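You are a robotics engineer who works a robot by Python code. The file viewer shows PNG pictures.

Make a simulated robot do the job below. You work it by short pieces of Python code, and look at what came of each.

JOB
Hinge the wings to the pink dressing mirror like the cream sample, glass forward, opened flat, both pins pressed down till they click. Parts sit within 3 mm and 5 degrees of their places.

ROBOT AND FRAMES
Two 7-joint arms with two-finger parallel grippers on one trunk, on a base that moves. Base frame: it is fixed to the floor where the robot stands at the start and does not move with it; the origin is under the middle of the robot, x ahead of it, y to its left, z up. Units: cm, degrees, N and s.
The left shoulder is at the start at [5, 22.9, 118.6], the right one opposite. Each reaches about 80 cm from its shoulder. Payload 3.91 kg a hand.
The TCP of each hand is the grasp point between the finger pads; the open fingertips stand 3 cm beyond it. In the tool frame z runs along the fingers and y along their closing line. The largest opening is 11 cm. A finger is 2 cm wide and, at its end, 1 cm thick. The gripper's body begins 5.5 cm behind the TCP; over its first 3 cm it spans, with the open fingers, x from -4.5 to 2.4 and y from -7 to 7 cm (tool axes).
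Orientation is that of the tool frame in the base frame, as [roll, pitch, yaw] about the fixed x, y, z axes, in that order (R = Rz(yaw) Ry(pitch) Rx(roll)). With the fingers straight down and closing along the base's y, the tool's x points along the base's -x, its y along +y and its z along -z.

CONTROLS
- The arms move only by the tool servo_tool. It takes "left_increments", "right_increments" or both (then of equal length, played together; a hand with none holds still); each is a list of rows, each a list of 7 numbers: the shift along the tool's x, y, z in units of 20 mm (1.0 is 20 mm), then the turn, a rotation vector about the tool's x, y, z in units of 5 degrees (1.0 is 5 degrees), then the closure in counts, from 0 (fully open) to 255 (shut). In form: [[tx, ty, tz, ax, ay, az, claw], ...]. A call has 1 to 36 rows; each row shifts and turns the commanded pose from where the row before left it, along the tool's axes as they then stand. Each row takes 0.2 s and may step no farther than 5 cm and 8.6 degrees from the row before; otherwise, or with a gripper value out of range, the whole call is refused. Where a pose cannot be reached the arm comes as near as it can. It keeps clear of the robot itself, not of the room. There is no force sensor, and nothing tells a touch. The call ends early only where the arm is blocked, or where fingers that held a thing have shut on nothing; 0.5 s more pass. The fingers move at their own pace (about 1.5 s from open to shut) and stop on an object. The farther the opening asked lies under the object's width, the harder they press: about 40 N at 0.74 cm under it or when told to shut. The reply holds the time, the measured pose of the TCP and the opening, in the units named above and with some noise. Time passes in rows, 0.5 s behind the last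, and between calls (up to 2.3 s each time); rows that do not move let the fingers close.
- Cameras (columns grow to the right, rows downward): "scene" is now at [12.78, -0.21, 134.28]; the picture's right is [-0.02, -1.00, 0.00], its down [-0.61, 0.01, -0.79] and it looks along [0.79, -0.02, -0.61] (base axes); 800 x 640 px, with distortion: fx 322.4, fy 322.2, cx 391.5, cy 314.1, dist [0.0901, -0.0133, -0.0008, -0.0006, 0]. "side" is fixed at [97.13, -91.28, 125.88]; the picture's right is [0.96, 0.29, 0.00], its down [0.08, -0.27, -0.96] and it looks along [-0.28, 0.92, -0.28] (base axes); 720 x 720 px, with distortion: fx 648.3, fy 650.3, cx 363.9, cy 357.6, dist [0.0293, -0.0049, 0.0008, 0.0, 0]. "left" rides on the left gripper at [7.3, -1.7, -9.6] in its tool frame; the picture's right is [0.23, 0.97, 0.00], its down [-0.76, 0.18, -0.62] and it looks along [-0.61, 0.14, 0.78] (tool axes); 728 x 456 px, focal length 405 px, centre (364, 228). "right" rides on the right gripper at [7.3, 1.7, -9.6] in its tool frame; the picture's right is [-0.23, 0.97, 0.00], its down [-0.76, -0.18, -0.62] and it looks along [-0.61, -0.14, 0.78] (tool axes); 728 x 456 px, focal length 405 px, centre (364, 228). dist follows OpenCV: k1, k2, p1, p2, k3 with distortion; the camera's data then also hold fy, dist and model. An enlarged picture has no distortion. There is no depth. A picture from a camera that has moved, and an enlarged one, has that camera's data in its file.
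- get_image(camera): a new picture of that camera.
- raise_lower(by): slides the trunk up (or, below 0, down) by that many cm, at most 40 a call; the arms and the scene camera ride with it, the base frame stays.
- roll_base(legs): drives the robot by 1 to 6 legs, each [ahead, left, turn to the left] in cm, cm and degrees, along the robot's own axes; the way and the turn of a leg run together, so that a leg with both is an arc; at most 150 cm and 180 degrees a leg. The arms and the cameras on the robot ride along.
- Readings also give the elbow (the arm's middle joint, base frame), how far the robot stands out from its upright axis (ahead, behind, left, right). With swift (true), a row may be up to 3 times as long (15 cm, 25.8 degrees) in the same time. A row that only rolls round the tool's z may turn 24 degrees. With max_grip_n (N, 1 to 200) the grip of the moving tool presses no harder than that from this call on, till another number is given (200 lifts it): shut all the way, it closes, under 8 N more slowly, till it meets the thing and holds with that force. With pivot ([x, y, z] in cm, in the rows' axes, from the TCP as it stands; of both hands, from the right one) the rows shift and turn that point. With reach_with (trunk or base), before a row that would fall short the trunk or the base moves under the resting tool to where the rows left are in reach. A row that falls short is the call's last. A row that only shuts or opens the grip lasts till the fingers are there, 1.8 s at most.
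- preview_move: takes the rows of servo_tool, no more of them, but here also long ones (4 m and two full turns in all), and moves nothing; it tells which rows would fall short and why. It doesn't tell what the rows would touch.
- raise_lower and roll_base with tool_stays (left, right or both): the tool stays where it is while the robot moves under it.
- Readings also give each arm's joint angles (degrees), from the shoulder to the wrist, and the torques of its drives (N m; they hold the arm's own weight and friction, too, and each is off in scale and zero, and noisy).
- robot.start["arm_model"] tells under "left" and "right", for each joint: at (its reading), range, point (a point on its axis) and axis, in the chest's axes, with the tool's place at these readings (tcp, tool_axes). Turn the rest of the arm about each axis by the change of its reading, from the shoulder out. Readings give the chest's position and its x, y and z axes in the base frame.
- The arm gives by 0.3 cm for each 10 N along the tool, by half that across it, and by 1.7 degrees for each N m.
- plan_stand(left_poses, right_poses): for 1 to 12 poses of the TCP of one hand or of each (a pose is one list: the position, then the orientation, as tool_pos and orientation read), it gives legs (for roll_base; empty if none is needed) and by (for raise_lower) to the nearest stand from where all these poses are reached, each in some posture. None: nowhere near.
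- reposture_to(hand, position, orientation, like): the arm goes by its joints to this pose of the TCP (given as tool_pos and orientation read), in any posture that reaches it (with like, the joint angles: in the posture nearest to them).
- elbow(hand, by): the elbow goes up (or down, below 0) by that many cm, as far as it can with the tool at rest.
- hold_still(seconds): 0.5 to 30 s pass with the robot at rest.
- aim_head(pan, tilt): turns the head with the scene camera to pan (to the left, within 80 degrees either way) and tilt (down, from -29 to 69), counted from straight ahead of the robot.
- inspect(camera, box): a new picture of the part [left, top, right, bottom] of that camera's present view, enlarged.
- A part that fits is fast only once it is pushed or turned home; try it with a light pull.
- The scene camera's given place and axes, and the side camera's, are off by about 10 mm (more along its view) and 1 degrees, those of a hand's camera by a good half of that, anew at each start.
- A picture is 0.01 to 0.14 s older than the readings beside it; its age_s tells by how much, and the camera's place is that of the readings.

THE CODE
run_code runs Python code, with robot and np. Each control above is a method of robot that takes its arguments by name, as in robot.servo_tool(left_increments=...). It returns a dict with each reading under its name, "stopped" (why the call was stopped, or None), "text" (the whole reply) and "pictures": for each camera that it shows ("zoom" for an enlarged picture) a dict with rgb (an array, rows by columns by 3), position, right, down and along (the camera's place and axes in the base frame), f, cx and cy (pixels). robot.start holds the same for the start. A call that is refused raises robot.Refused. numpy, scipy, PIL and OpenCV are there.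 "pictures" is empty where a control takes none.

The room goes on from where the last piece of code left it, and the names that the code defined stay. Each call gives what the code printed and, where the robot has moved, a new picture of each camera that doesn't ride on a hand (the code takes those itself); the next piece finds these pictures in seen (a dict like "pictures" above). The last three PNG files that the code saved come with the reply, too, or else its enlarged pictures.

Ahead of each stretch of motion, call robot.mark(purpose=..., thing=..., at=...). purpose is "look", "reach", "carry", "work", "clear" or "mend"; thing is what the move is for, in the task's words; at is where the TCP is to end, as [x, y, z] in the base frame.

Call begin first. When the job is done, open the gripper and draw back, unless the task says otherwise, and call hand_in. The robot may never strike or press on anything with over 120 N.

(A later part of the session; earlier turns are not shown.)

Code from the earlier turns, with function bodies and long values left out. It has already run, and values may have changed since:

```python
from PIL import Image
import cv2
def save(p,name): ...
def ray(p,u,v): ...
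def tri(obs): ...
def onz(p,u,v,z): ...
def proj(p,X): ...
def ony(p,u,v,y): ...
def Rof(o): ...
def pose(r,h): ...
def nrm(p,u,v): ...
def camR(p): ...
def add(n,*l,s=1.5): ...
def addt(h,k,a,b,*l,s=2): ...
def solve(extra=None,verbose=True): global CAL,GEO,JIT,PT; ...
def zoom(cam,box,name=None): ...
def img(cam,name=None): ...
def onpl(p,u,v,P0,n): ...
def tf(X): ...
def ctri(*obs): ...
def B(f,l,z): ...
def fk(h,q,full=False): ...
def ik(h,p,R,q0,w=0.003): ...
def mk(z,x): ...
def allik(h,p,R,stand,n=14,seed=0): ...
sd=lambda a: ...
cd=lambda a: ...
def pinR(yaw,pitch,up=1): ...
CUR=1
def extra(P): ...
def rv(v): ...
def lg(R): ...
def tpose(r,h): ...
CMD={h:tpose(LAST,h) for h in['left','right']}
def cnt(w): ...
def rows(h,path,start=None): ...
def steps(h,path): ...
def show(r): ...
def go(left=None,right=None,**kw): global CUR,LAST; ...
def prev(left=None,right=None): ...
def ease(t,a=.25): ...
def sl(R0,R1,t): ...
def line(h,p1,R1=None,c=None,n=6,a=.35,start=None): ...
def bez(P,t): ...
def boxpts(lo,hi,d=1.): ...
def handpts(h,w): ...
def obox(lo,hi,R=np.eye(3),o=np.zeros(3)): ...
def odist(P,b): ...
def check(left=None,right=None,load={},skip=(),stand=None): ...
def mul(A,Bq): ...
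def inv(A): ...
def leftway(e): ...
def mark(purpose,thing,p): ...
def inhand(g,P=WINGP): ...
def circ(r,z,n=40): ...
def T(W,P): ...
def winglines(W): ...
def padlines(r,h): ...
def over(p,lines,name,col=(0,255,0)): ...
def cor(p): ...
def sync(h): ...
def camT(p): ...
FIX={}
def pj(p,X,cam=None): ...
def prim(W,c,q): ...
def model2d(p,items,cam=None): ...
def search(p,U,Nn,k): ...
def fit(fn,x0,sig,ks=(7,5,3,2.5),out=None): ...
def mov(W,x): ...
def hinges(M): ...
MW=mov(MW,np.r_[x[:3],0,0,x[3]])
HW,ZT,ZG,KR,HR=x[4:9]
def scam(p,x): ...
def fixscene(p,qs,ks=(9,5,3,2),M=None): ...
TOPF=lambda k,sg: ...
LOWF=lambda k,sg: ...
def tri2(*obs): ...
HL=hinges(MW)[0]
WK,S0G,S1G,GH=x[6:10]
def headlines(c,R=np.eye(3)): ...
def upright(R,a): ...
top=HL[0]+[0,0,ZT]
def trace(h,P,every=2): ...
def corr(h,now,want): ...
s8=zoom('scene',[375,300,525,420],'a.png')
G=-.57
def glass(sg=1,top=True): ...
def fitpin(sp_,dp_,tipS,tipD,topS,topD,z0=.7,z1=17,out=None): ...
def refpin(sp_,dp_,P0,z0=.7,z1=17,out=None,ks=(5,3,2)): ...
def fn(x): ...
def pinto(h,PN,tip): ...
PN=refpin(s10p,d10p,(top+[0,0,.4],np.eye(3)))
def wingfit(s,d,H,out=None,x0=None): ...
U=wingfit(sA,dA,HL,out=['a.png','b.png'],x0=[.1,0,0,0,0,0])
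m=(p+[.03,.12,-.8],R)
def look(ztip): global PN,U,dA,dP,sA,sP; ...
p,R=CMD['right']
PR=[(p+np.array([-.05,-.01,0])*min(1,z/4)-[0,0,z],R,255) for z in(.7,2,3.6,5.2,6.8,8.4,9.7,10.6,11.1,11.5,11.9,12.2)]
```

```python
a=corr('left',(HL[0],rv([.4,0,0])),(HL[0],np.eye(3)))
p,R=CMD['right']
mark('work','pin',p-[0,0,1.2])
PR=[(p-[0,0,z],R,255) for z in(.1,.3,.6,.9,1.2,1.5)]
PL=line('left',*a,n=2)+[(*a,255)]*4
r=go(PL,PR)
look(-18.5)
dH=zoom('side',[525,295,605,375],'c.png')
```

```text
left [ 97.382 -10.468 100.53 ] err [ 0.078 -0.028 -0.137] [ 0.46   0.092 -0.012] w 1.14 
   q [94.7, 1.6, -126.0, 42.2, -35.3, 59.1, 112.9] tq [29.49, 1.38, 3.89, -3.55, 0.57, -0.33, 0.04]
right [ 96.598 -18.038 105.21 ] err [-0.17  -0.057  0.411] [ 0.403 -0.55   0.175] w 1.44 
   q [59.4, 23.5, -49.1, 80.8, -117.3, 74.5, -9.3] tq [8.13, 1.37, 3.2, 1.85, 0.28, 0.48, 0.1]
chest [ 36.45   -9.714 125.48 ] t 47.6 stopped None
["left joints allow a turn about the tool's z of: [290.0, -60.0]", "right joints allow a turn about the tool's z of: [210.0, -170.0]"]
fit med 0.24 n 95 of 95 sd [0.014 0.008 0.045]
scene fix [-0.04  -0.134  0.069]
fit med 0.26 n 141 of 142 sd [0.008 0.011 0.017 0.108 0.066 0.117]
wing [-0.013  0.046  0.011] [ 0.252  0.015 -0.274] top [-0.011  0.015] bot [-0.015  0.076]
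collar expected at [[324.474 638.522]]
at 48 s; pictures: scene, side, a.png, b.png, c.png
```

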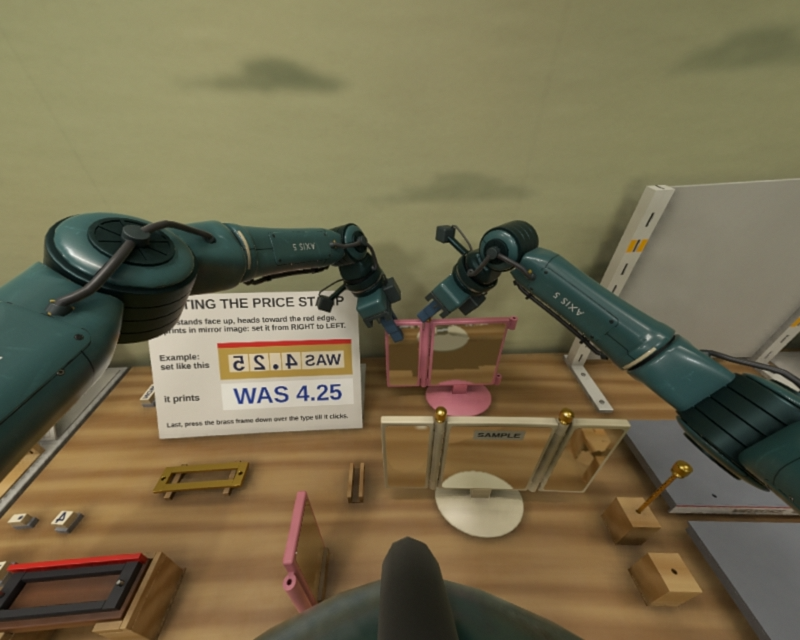

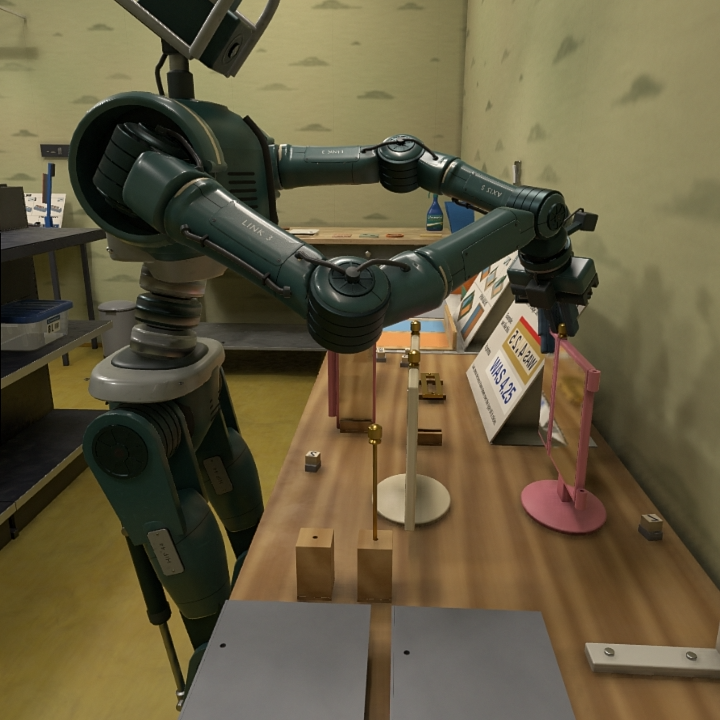

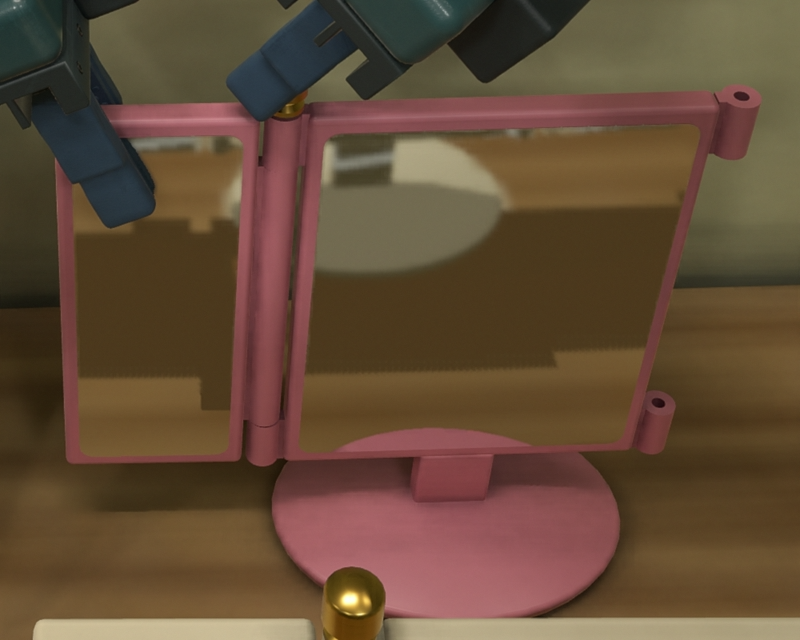

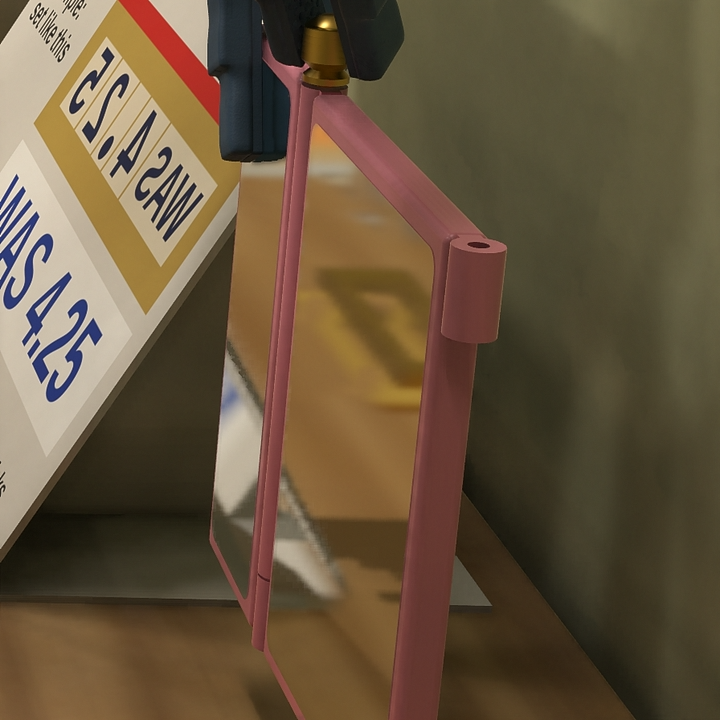

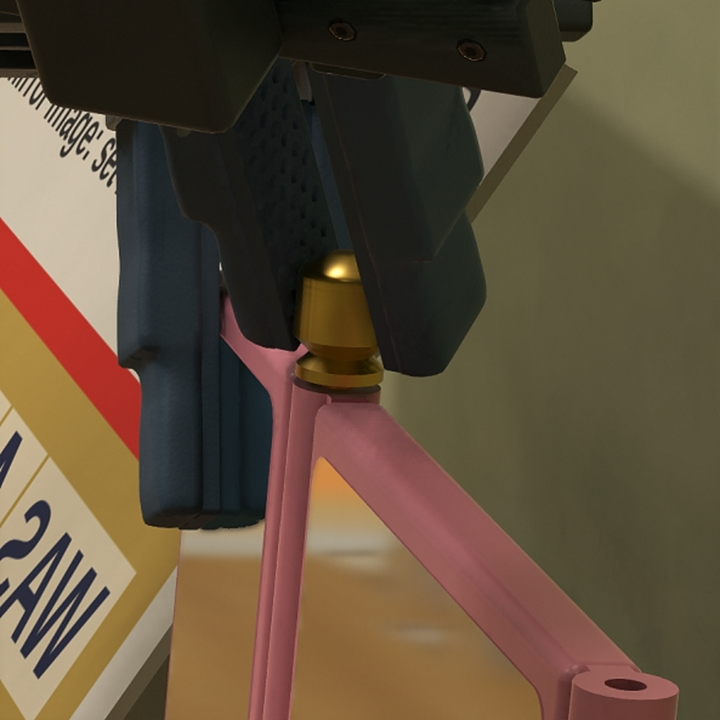

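```python
p,R=CMD['right']
r=go(right=[(p-[0,0,z],R,255) for z in(.25,.5,.7)])
dH=zoom('side',[525,295,605,375],'c.png');dS=zoom('side',[375,320,455,400],'b.png');sA=zoom('scene',[375,300,525,420],'a.png')
```

```text
left [ 97.372 -10.465 100.54 ] err [ 0.068 -0.026 -0.127] [0.36  0.095 0.088] w 1.14 
   q [94.6, 1.6, -126.0, 42.1, -35.4, 59.1, 112.9] tq [28.43, 0.4, 3.28, -3.24, 0.76, -0.22, -0.01]
right [ 96.488 -18.021 105.09 ] err [-0.279 -0.039  0.991] [ 0.427 -0.676  0.317] w 1.44 
   q [59.2, 23.5, -49.2, 80.6, -117.4, 74.2, -9.5] tq [4.75, 1.63, 0.33, 0.53, 0.06, 0.96, 0.08]
chest [ 36.397  -9.721 125.49 ] t 48.3 stopped None
["right joints allow a turn about the tool's z of: [210.0, -160.0]"]
at 48 s; pictures: scene, side, c.png, b.png, a.png
```

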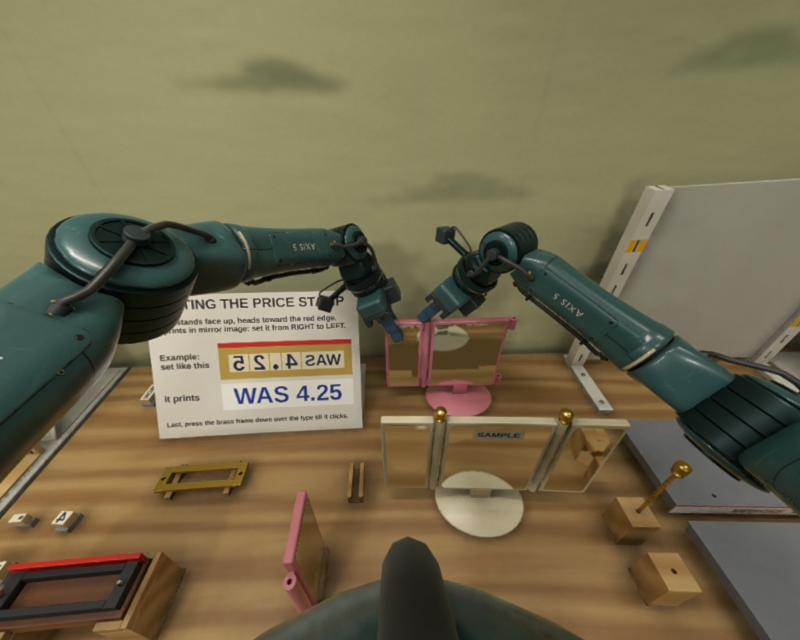

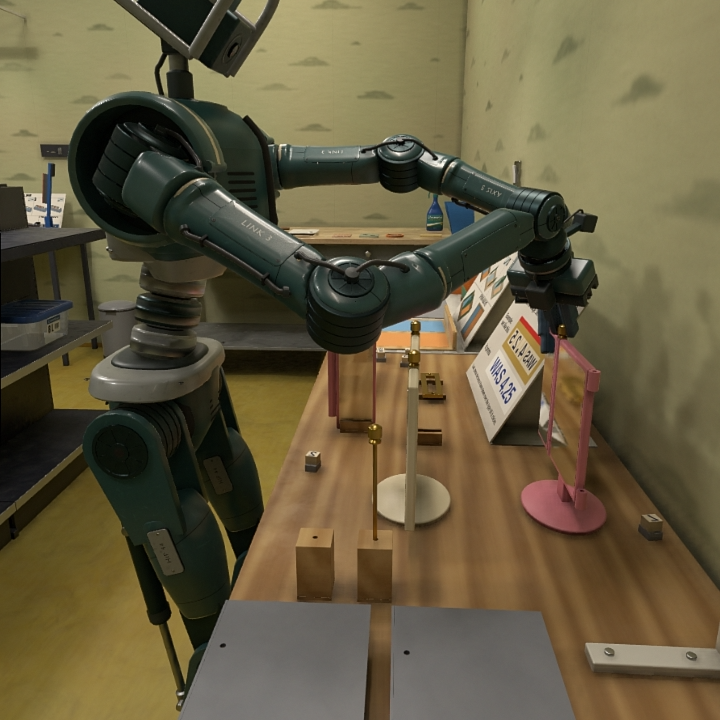

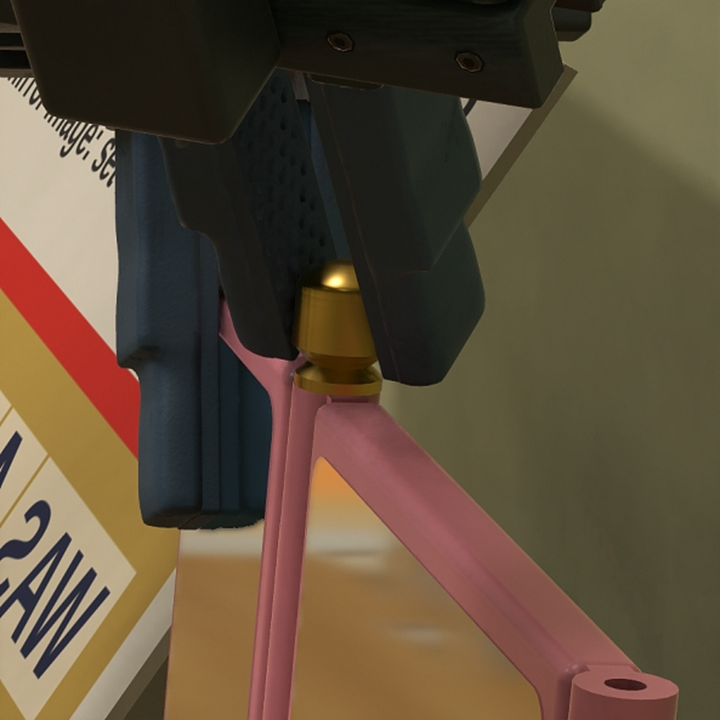

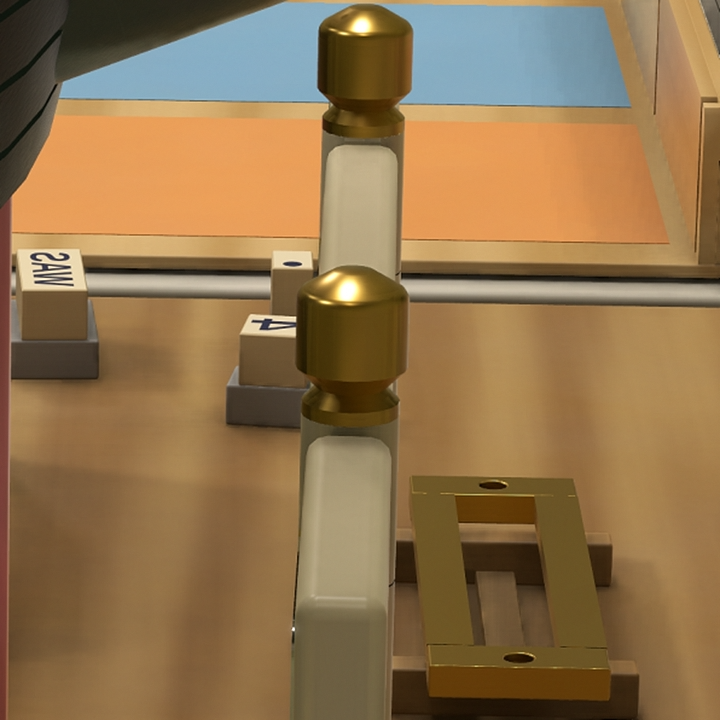

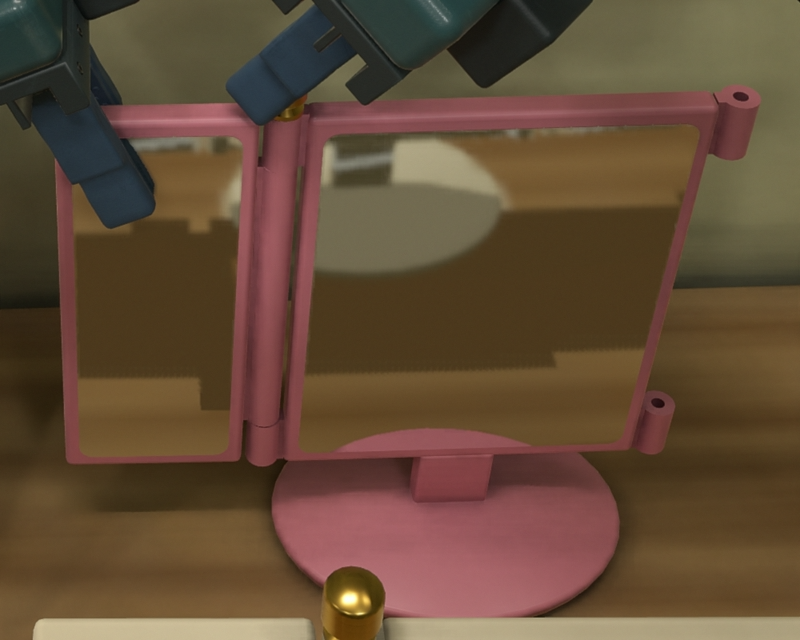

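```python
p,R=CMD['right'];c35=cnt(3.6)
PR=[(p+[0,0,z],R,255) for z in(.35,.7,1.0,1.2,1.4,1.55)]
PL=[(*CMD['left'],c35)]*6
mark('work','pin',p+[0,0,1.0])
r=go(PL,PR)
dH2=zoom('side',[525,295,605,375],'c.png');sA=zoom('scene',[375,300,525,420],'a.png');dA=zoom('side',[490,310,720,540],'b.png')
```

```text
left [ 97.193 -10.358 100.45 ] err [-0.111  0.082 -0.217] [0.06  0.101 0.087] w 3.54 
   q [94.8, 2.2, -125.8, 43.1, -35.3, 58.6, 112.9] tq [26.18, 0.68, 2.68, -1.96, 0.29, -0.2, 0.03]
right [ 96.75  -18.005 105.45 ] err [-0.017 -0.024 -0.199] [-0.067  0.285  0.203] w 1.44 
   q [60.2, 23.3, -49.4, 80.4, -117.0, 75.6, -8.9] tq [14.53, -0.51, 7.3, 5.26, 0.6, -1.4, 0.2]
chest [ 36.71   -9.667 125.54 ] t 50.7 stopped None
["left joints allow a turn about the tool's z of: [290.0, -60.0]", "right joints allow a turn about the tool's z of: [210.0, -170.0]"]
at 51 s; pictures: scene, side, c.png, a.png, b.png
```

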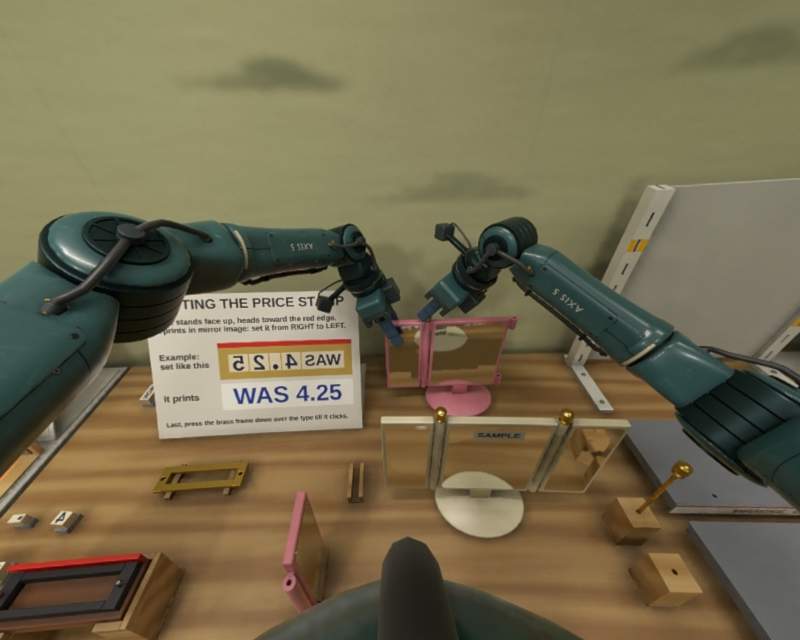

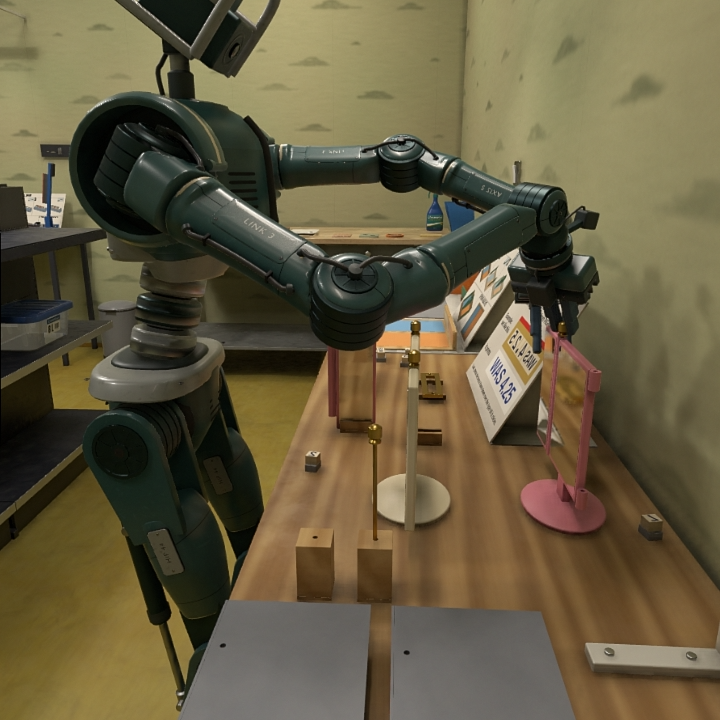

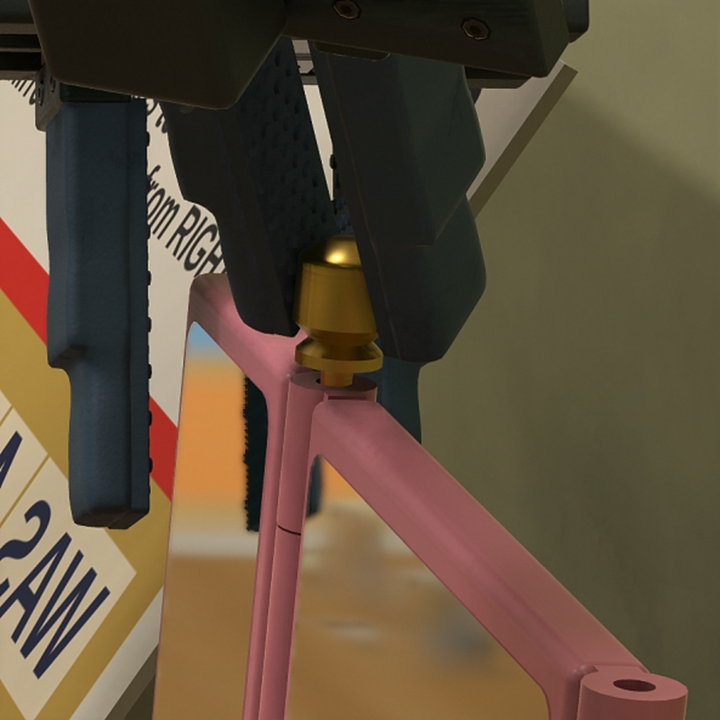

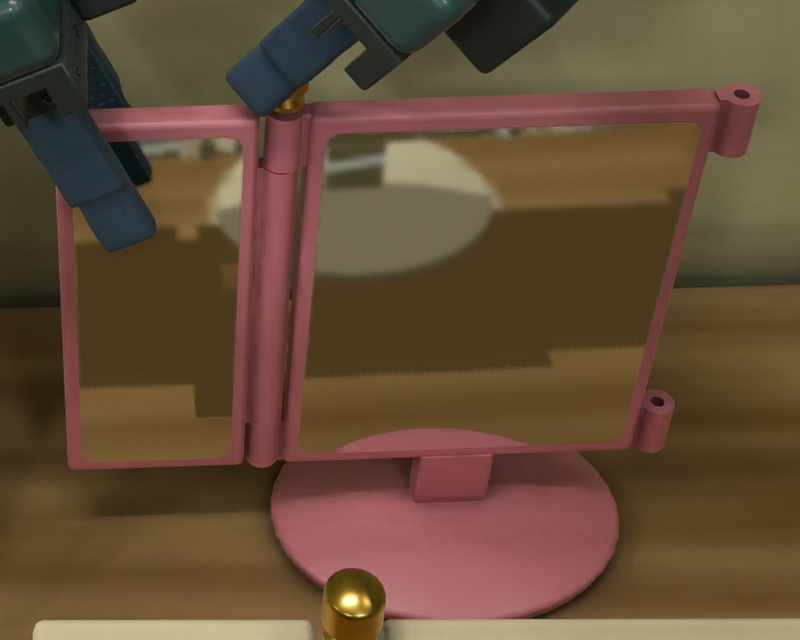

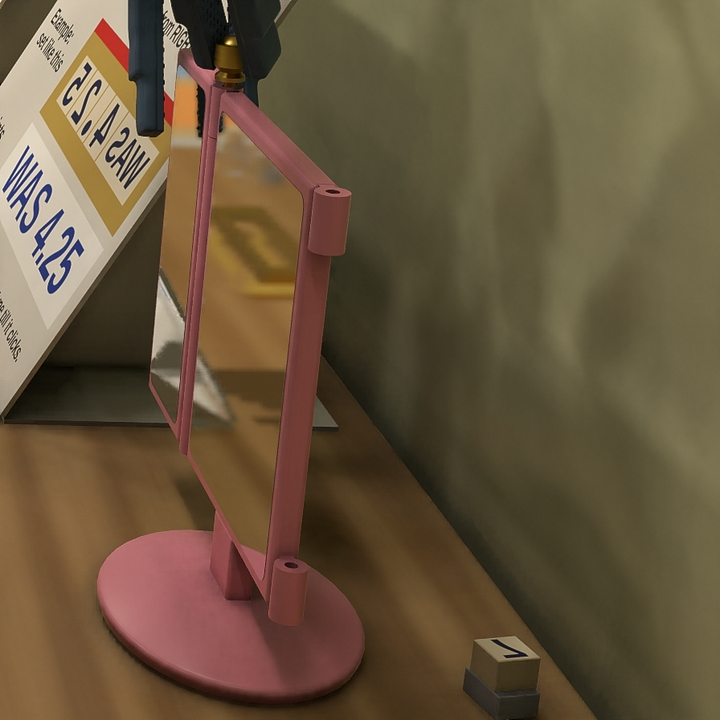

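```python
def crop(p,c,w,name,lines=(),k=4):
    x0,y0=int(c[0]-w),int(c[1]-w);im=cv2.resize(p['rgb'][y0:y0+2*w,x0:x0+2*w],None,fx=k,fy=k,interpolation=cv2.INTER_CUBIC)
    im=(255*(im/255.)**.7).astype(np.uint8)
    for l in lines:
        for u in pj(p,l): cv2.circle(im,tuple(int(v) for v in np.round(((u-[x0,y0])+.5)*k*16-8)),16,(0,255,0),-1,cv2.LINE_AA,4)
    Image.fromarray(im).save(name)
crop(dH,(338,345),95,'a.png',[T(HL,circ(KR,ZT,24))]);crop(dH2,(338,345),95,'b.png',[T(HL,circ(KR,ZT,24))]);crop(dS,(352,360),100,'c.png')
```

```text
at 51 s; pictures: a.png, b.png, c.png
```

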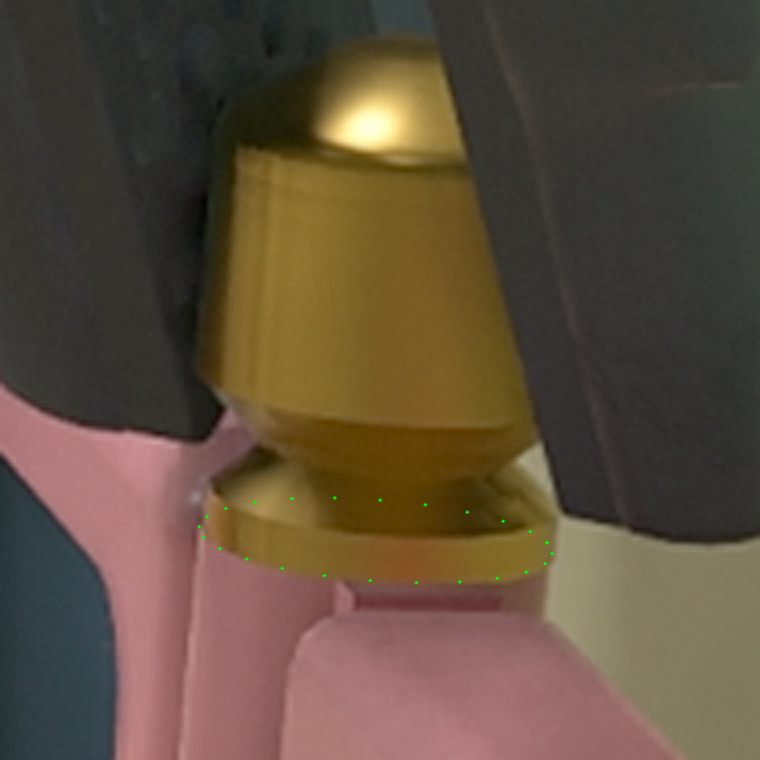

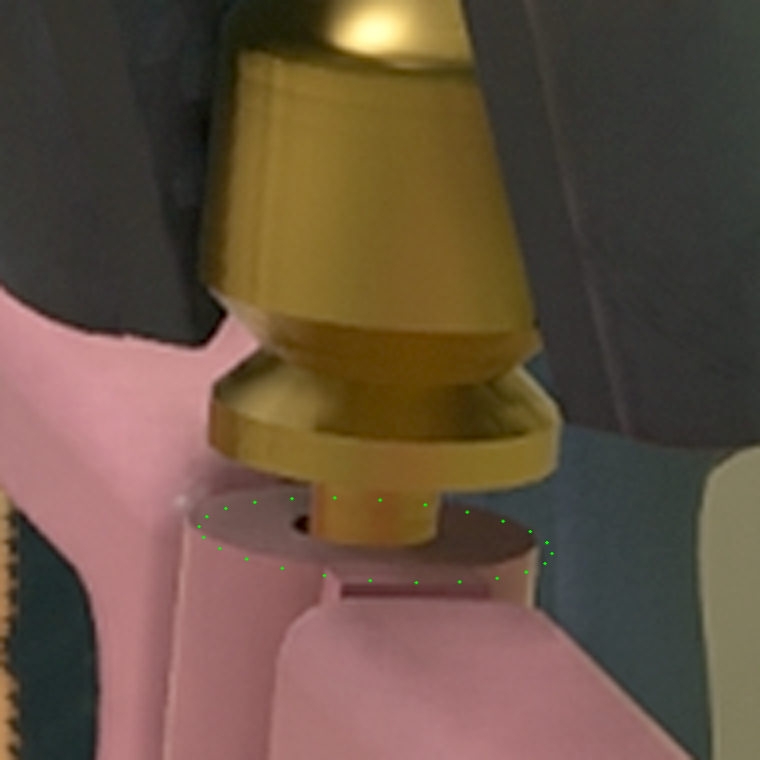

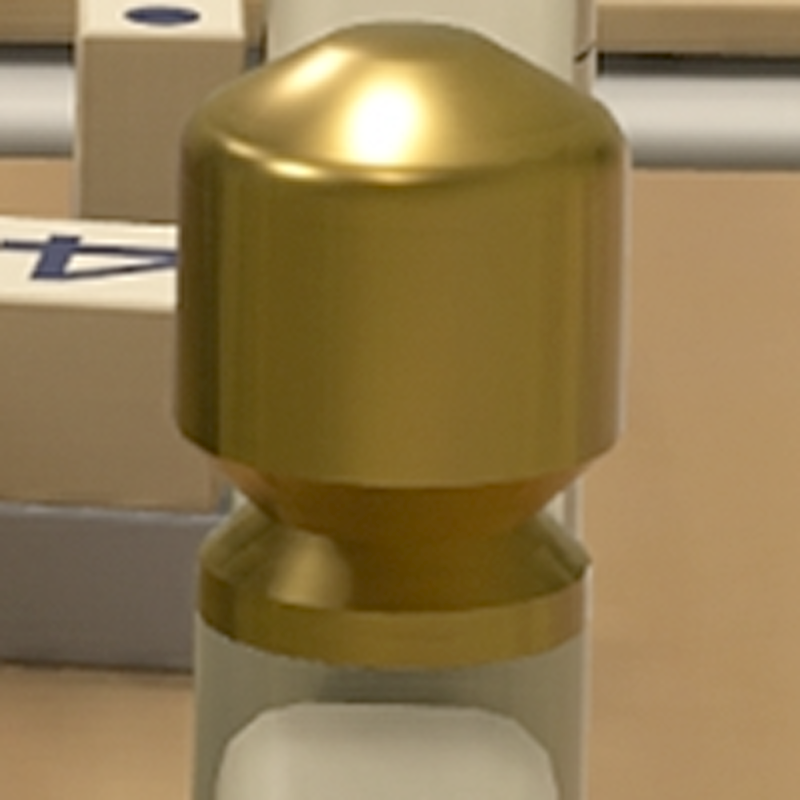

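```python
p,R=CMD['right'];ZHOME=p[2]-.5
mark('work','pin',p+[0,0,2.2])
r=go(left=[(*CMD['left'],255)])
r=go(right=[(p+[0,0,z],R,255) for z in(.3,.7,1.2,1.7,2.1,2.3)])
look(-15.8)
dH=zoom('side',[525,295,605,375],'c.png')
```

```text
left [ 97.174 -10.353 100.45 ] err [-0.13   0.087 -0.217] [-0.035  0.376 -0.038] w 1.12 
   q [94.8, 2.1, -125.8, 43.0, -35.2, 58.7, 112.9] tq [24.73, -0.21, 2.94, -2.9, 0.3, -0.03, -0.03]
right [ 96.755 -17.986 105.45 ] err [-0.012 -0.004 -0.199] [-0.044  0.157  0.046] w 1.44 
   q [60.2, 23.3, -49.4, 80.4, -117.0, 75.6, -8.9] tq [14.44, -0.18, 7.39, 5.08, 0.5, -1.24, 0.2]
chest [ 36.707  -9.676 125.54 ] t 51.5 stopped None
["left joints allow a turn about the tool's z of: [290.0, -60.0]"]
left [ 97.183 -10.355 100.47 ] err [-0.121  0.084 -0.197] [-0.035  0.376 -0.038] w 1.11 
   q [94.8, 2.1, -125.8, 42.9, -35.2, 58.8, 112.8] tq [24.37, 1.44, 2.64, -2.9, 0.15, -0.19, -0.03]
right [ 96.627 -17.963 107.66 ] err [-0.141  0.018 -0.289] [-0.067  0.285  0.203] w 1.44 
   q [62.3, 23.2, -48.9, 80.8, -116.0, 77.8, -8.0] tq [15.0, 0.66, 8.03, 5.32, 0.51, -1.33, 0.25]
chest [ 36.71   -9.667 125.54 ] t 53.0 stopped None
["right joints allow a turn about the tool's z of: [210.0, -170.0]"]
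fit med 0.29 n 90 of 95 sd [0.026 0.011 0.07 ]
scene fix [-0.087 -0.101  0.033]
fit med 0.26 n 141 of 142 sd [0.007 0.009 0.021 0.109 0.066 0.103]
wing [-0.107 -0.015 -0.02 ] [-0.189  0.309 -0.311] top [-0.069  0.008] bot [-0.144 -0.038]
collar expected at [[332.15  554.121]]
at 53 s; pictures: scene, side, a.png, b.png, c.png
```

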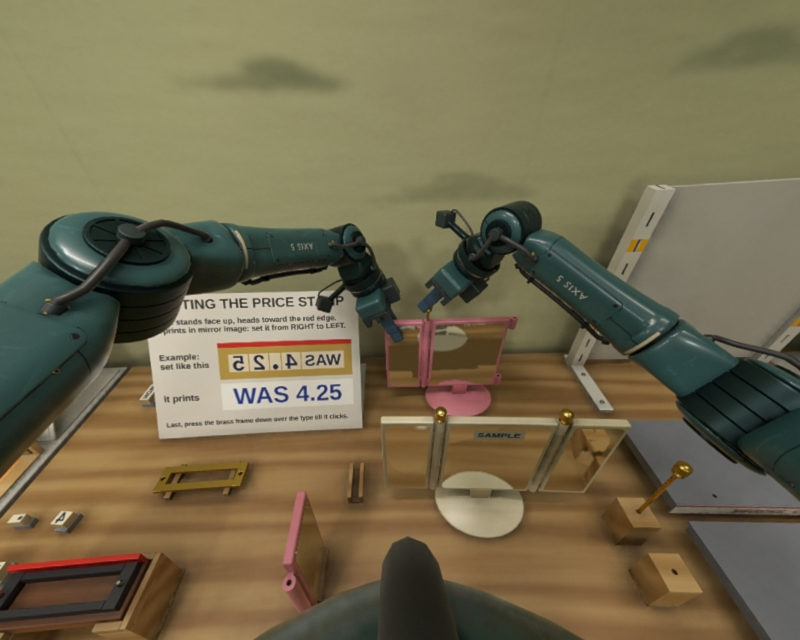

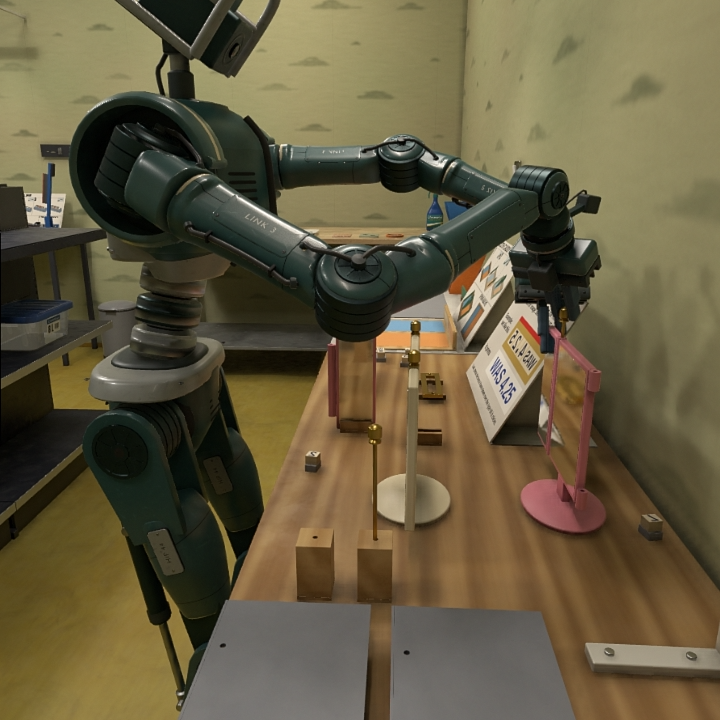

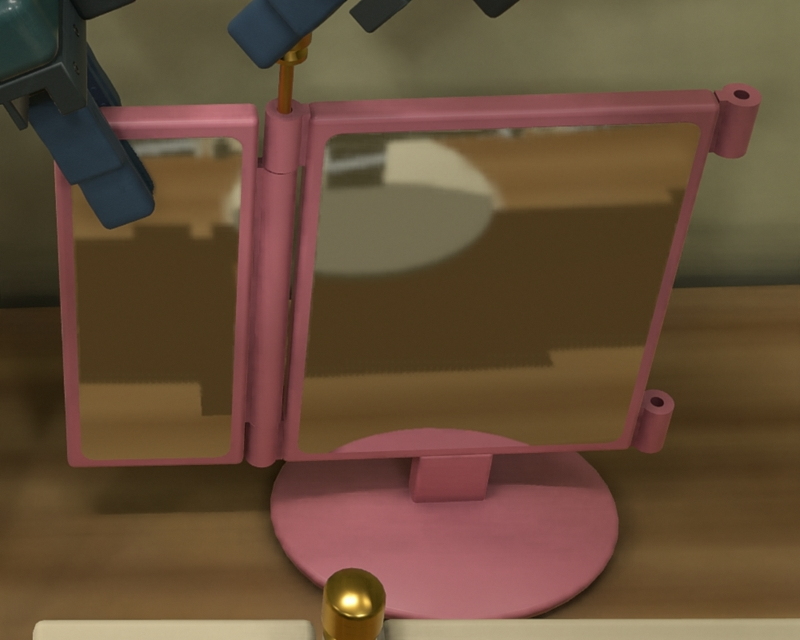

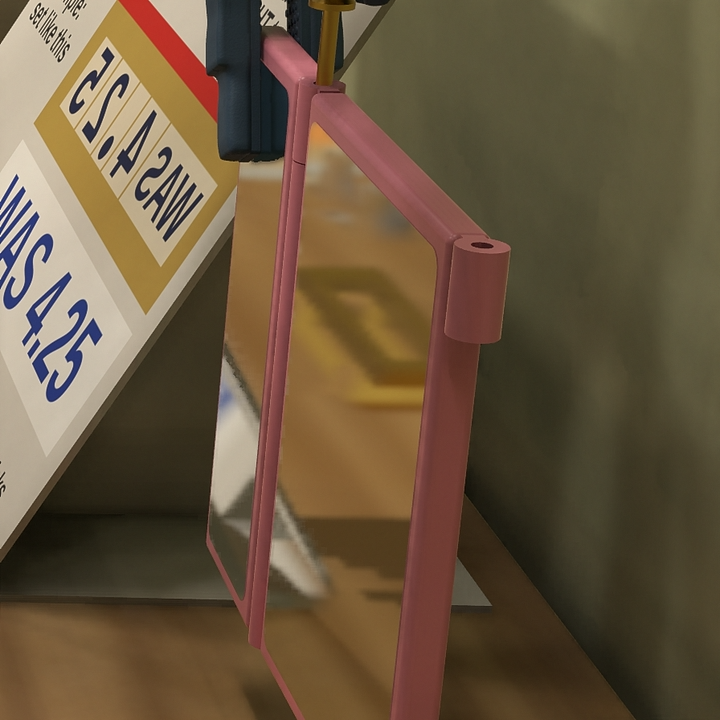

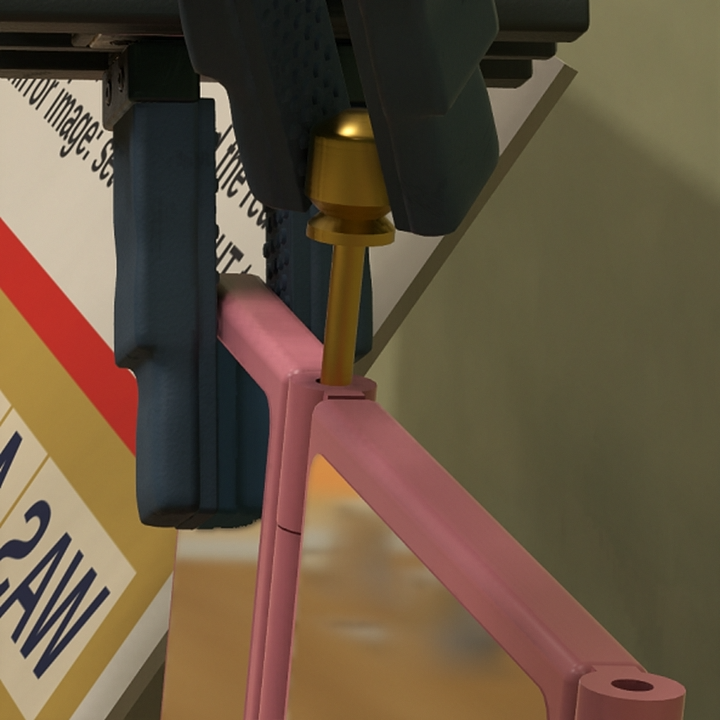

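```python
p,R=CMD['right']
mark('work','pin',p+[0,0,2])
r=go(right=[(p+[0,0,z],R,255) for z in(.5,1.1,1.7,2.0)])
dH=zoom('side',[525,285,615,375],'c.png');sA=zoom('scene',[375,300,525,420],'a.png');dA=zoom('side',[500,320,640,470],'b.png')
```

```text
left [ 97.186 -10.345 100.46 ] err [-0.118  0.094 -0.207] [-0.037  0.285  0.004] w 1.11 
   q [94.8, 2.2, -125.8, 42.9, -35.2, 58.7, 112.8] tq [24.65, 1.47, 2.4, -2.74, 0.01, -0.15, -0.02]
right [ 96.567 -17.917 109.69 ] err [-0.201  0.065 -0.259] [-0.067  0.285  0.203] w 1.44 
   q [64.5, 23.0, -48.4, 80.9, -114.9, 79.8, -7.3] tq [14.49, 0.49, 7.94, 4.78, 0.46, -1.39, 0.11]
chest [ 36.71   -9.667 125.54 ] t 54.1 stopped None
["right joints allow a turn about the tool's z of: [200.0, -170.0]"]
at 54 s; pictures: scene, side, c.png, a.png, b.png
```

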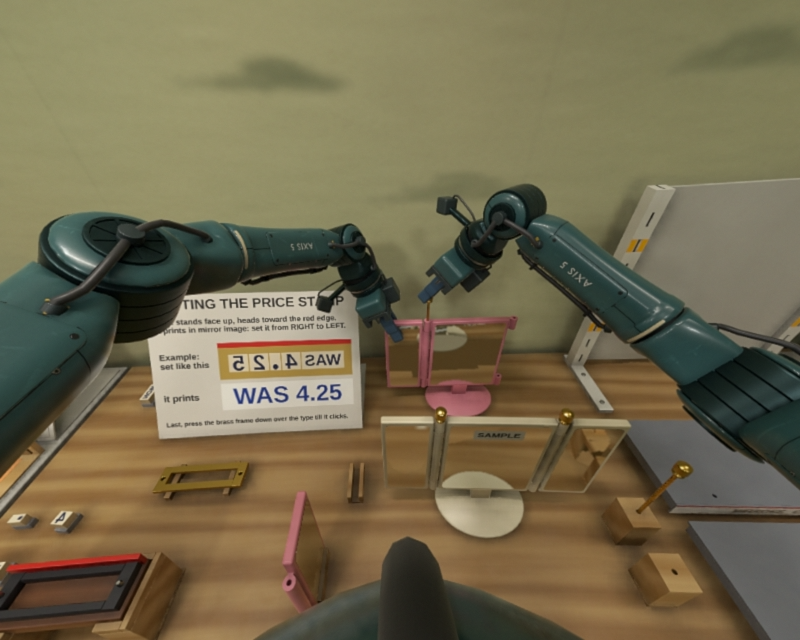

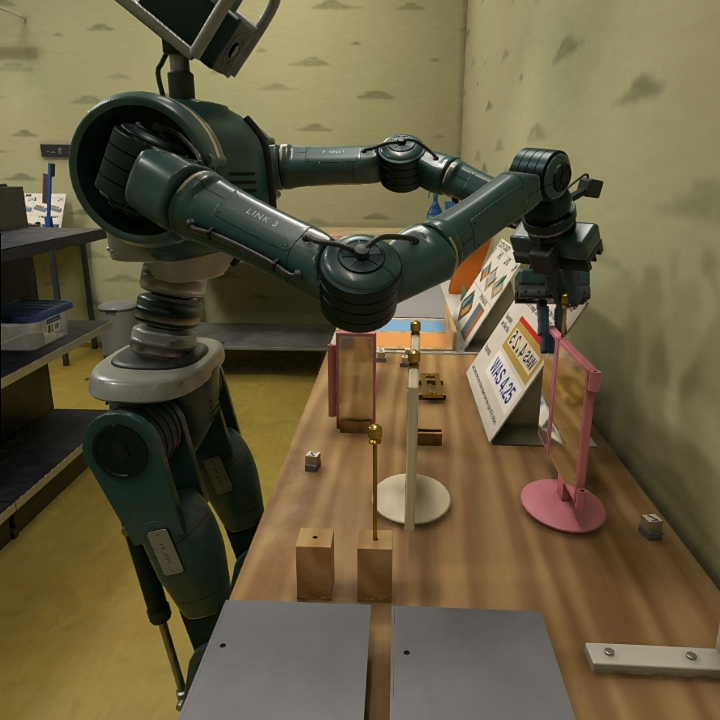

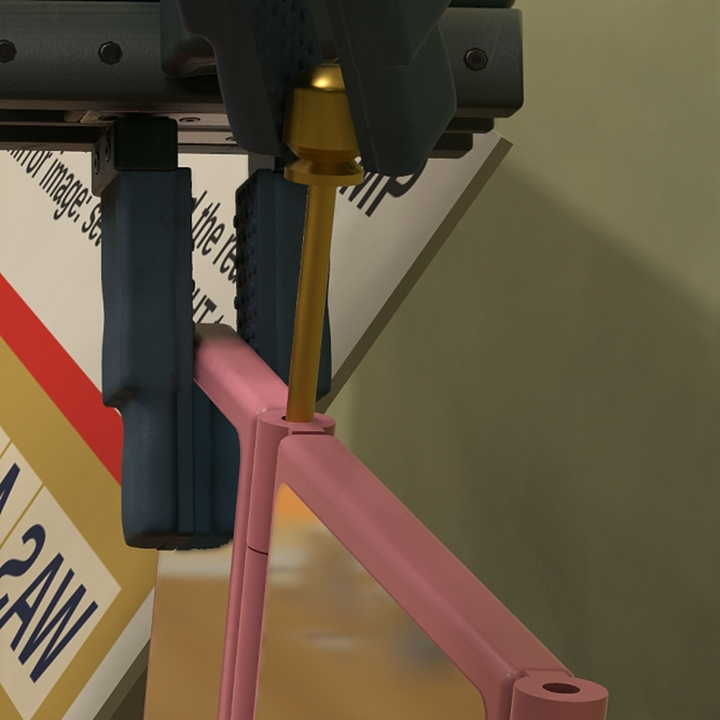

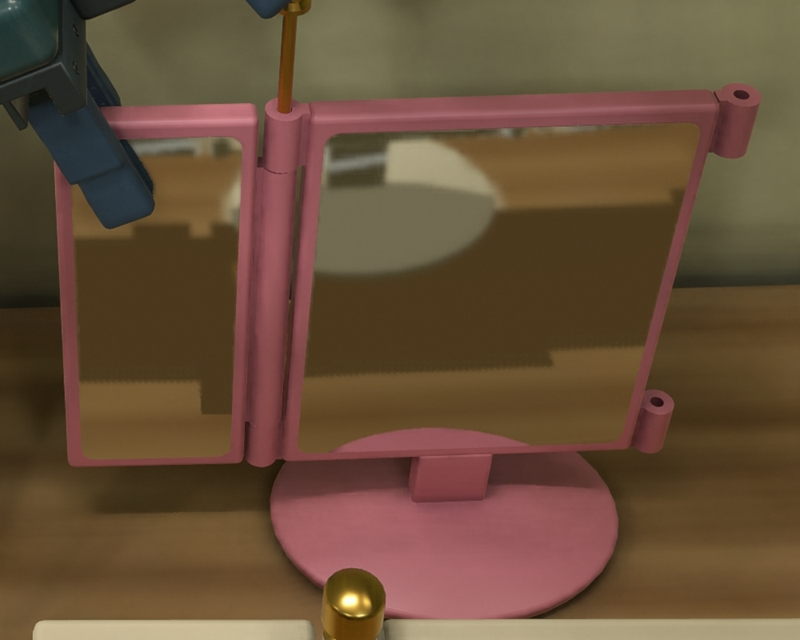

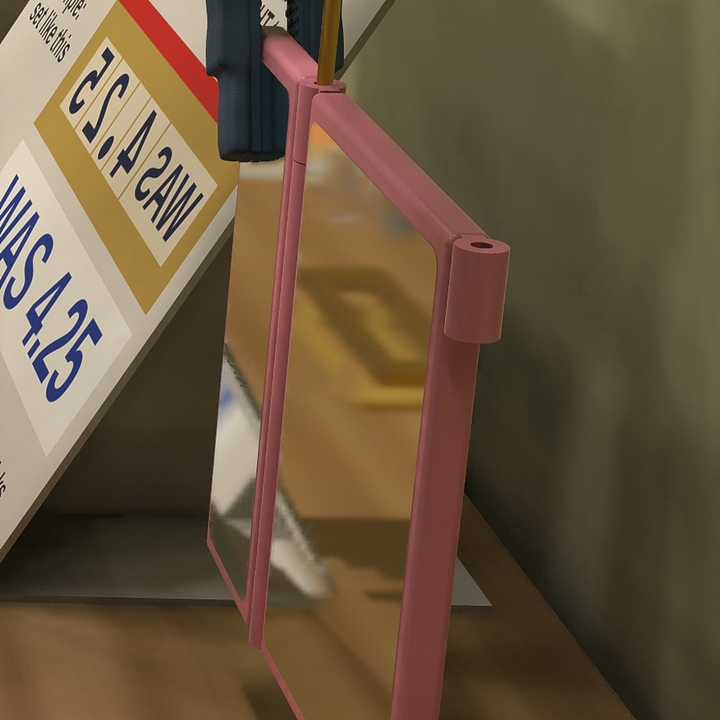

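```python
def fixstatic(p,ref,box):
    x0,y0,x1,y1=box;g=lambda q:cv2.GaussianBlur(cv2.cvtColor(q['rgb'],cv2.COLOR_RGB2GRAY).astype(np.float32),(0,0),1)
    m=cv2.matchTemplate(g(p),g(ref)[y0:y1,x0:x1],cv2.TM_CCOEFF_NORMED);_,_,_,loc=cv2.minMaxLoc(m)
    W=np.array([[1,0,loc[0]],[0,1,loc[1]]],np.float32);_,W=cv2.findTransformECC(g(ref)[y0:y1,x0:x1],g(p),W,cv2.MOTION_TRANSLATION)
    return W[:,2]-[x0,y0]
print('sample pin shift',fixstatic(sA,s8,(315,560,395,632)),'table back edge',fixstatic(sA,s8,(690,260,790,330)))
def mirrorfit(s,d,M0,sq,dq,out=None,tilt=1.):
    def fn(x):
        M=mov(M0,x);H=dict(zip('LR',hinges(M)))
        return [(d,[(H[k],q) for k,q in dq],None),(s,[(H[k],q) for k,q in sq],scam(s,x[6:9]))]
    x=fit(fn,[0]*9,np.array([.3,.3,.1*tilt,.5*tilt,.5*tilt,2,.02,.02,.02]),ks=(7,5,4,3,2),out=out);FIX[s['cam'],s['st']]=FIX.get((s['cam'],s['st']),0)+x[6:9];print('mirror',x);return mov(M0,x)
FIX['scene',CUR]=FIX['scene',s8['st']].copy()
DQR=[('R',q) for q in[('arc',HR,ZT,0,335),('arc',KR,ZT,-80,80),('arc',KR,ZG,-80,80),('sil',KR,7.3,9.2,-1),('sil',KR,7.3,9.2,1)]]
DQRB=[('R',q) for q in[('arc',HR,-ZG,0,335),('arc',KR,-ZG,-80,80),('arc',KR,-ZT,-80,0),('sil',KR,-9.2,-7.3,-1)]]
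DQL=[('L',q) for q in[('sil',KR,7.3,9.2,-1),('sil',KR,-9.2,-7.3,-1),('arc',KR,-ZT,-85,-35,6),('arc',KR,ZT,30,130,8)]]
dF=zoom('side',[480,325,675,520])
M1=mirrorfit(sA,dF,MW,TOPF('R',1)+LOWF('R',1)+[('L',('arc',KR,-ZT,-60,60)),('L',('arc',KR,ZG,-60,60)),('L',('arc',KR,ZT,-150,-60))],DQR+DQRB+DQL,out=['a.png','b.png'])
H1=hinges(M1)[0];U=wingfit(sA,dA,H1)
sP=zoom('scene',[380,270,480,350]);PN=refpin(sP,dH,(top+[0,0,0],np.eye(3)),.7,3.2);print('pin',PN[0]-T(H1,[0,0,ZT])[0],np.degrees(PN[1][:2,2]),'hinge axis',np.degrees(H1[1][:2,2]))
```

```text
sample pin shift [-0.595  0.594] table back edge [19.665 -0.829]
fit med 0.24 n 276 of 282 sd [0.012 0.037 0.016 0.043 0.034 0.041 0.013 0.032 0.034]
mirror [-0.012  0.05   0.035  0.207  0.115  0.473 -0.006  0.007 -0.003]
fit med 0.26 n 142 of 142 sd [0.008 0.009 0.02  0.104 0.068 0.119]
wing [ 0.005 -0.009 -0.073] [-0.395  0.13  -0.748] top [0.021 0.038] bot [-0.011 -0.057]
fit med 0.24 n 56 of 57 sd [0.015 0.015 0.445 0.444 0.004]
r 0.2549073655654116
pin [ 0.052  0.003 -0.065] [ 0.537 -0.222] hinge axis [ 0.116 -0.206]
at 54 s; pictures: a.png, b.png
```

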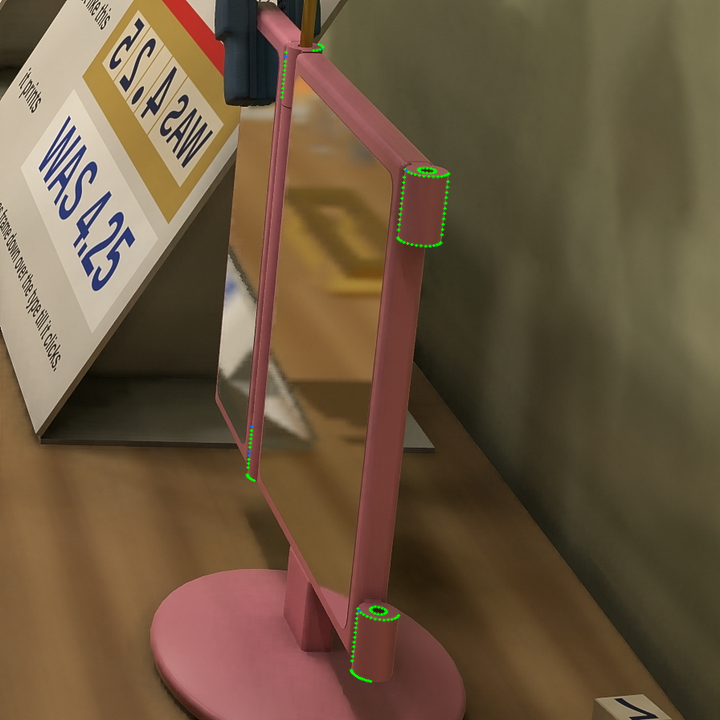

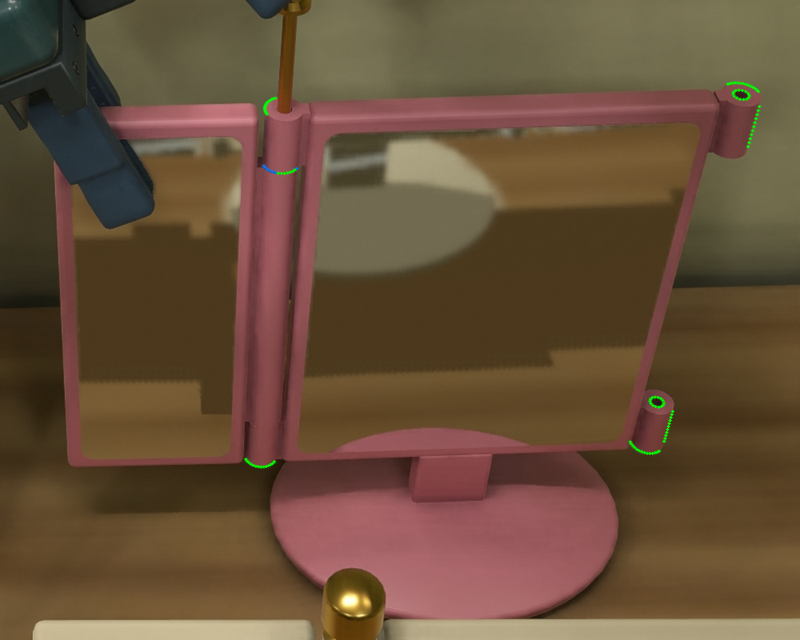

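```python
p,R=CMD['right'];print(p)
zs=[109.4,108.6,107.8,107.1,106.6,106.1,105.5,104.9,104.4,104.0,103.7,103.4,103.4]
mark('work','pin',[p[0],p[1],105.1])
r=go(right=[(np.array([p[0],p[1],z]),R,255) for z in zs])
dH=zoom('side',[525,295,605,375],'c.png');sA=zoom('scene',[375,300,525,420],'a.png');dF=zoom('side',[480,325,675,520],'b.png')
```

```text
[ 96.768 -17.982 109.949]
left [ 97.203 -10.319 100.58 ] err [-0.101  0.12  -0.087] [0.259 0.098 0.487] w 1.11 
   q [94.7, 2.0, -126.1, 42.8, -35.4, 58.5, 113.4] tq [25.97, -1.02, 3.78, -1.84, 0.76, 0.49, -0.15]
right [ 96.615 -17.888 105.09 ] err [-0.153  0.093  1.69 ] [ 0.884 -1.065  0.316] w 1.44 
   q [59.3, 23.8, -49.8, 80.6, -116.9, 73.1, -9.6] tq [2.07, 2.49, -1.41, -1.32, -0.19, 1.61, 0.07]
chest [ 36.401  -9.743 125.58 ] t 56.7 stopped None
["right joints allow a turn about the tool's z of: [210.0, -160.0]"]
at 57 s; pictures: scene, side, c.png, a.png, b.png
```

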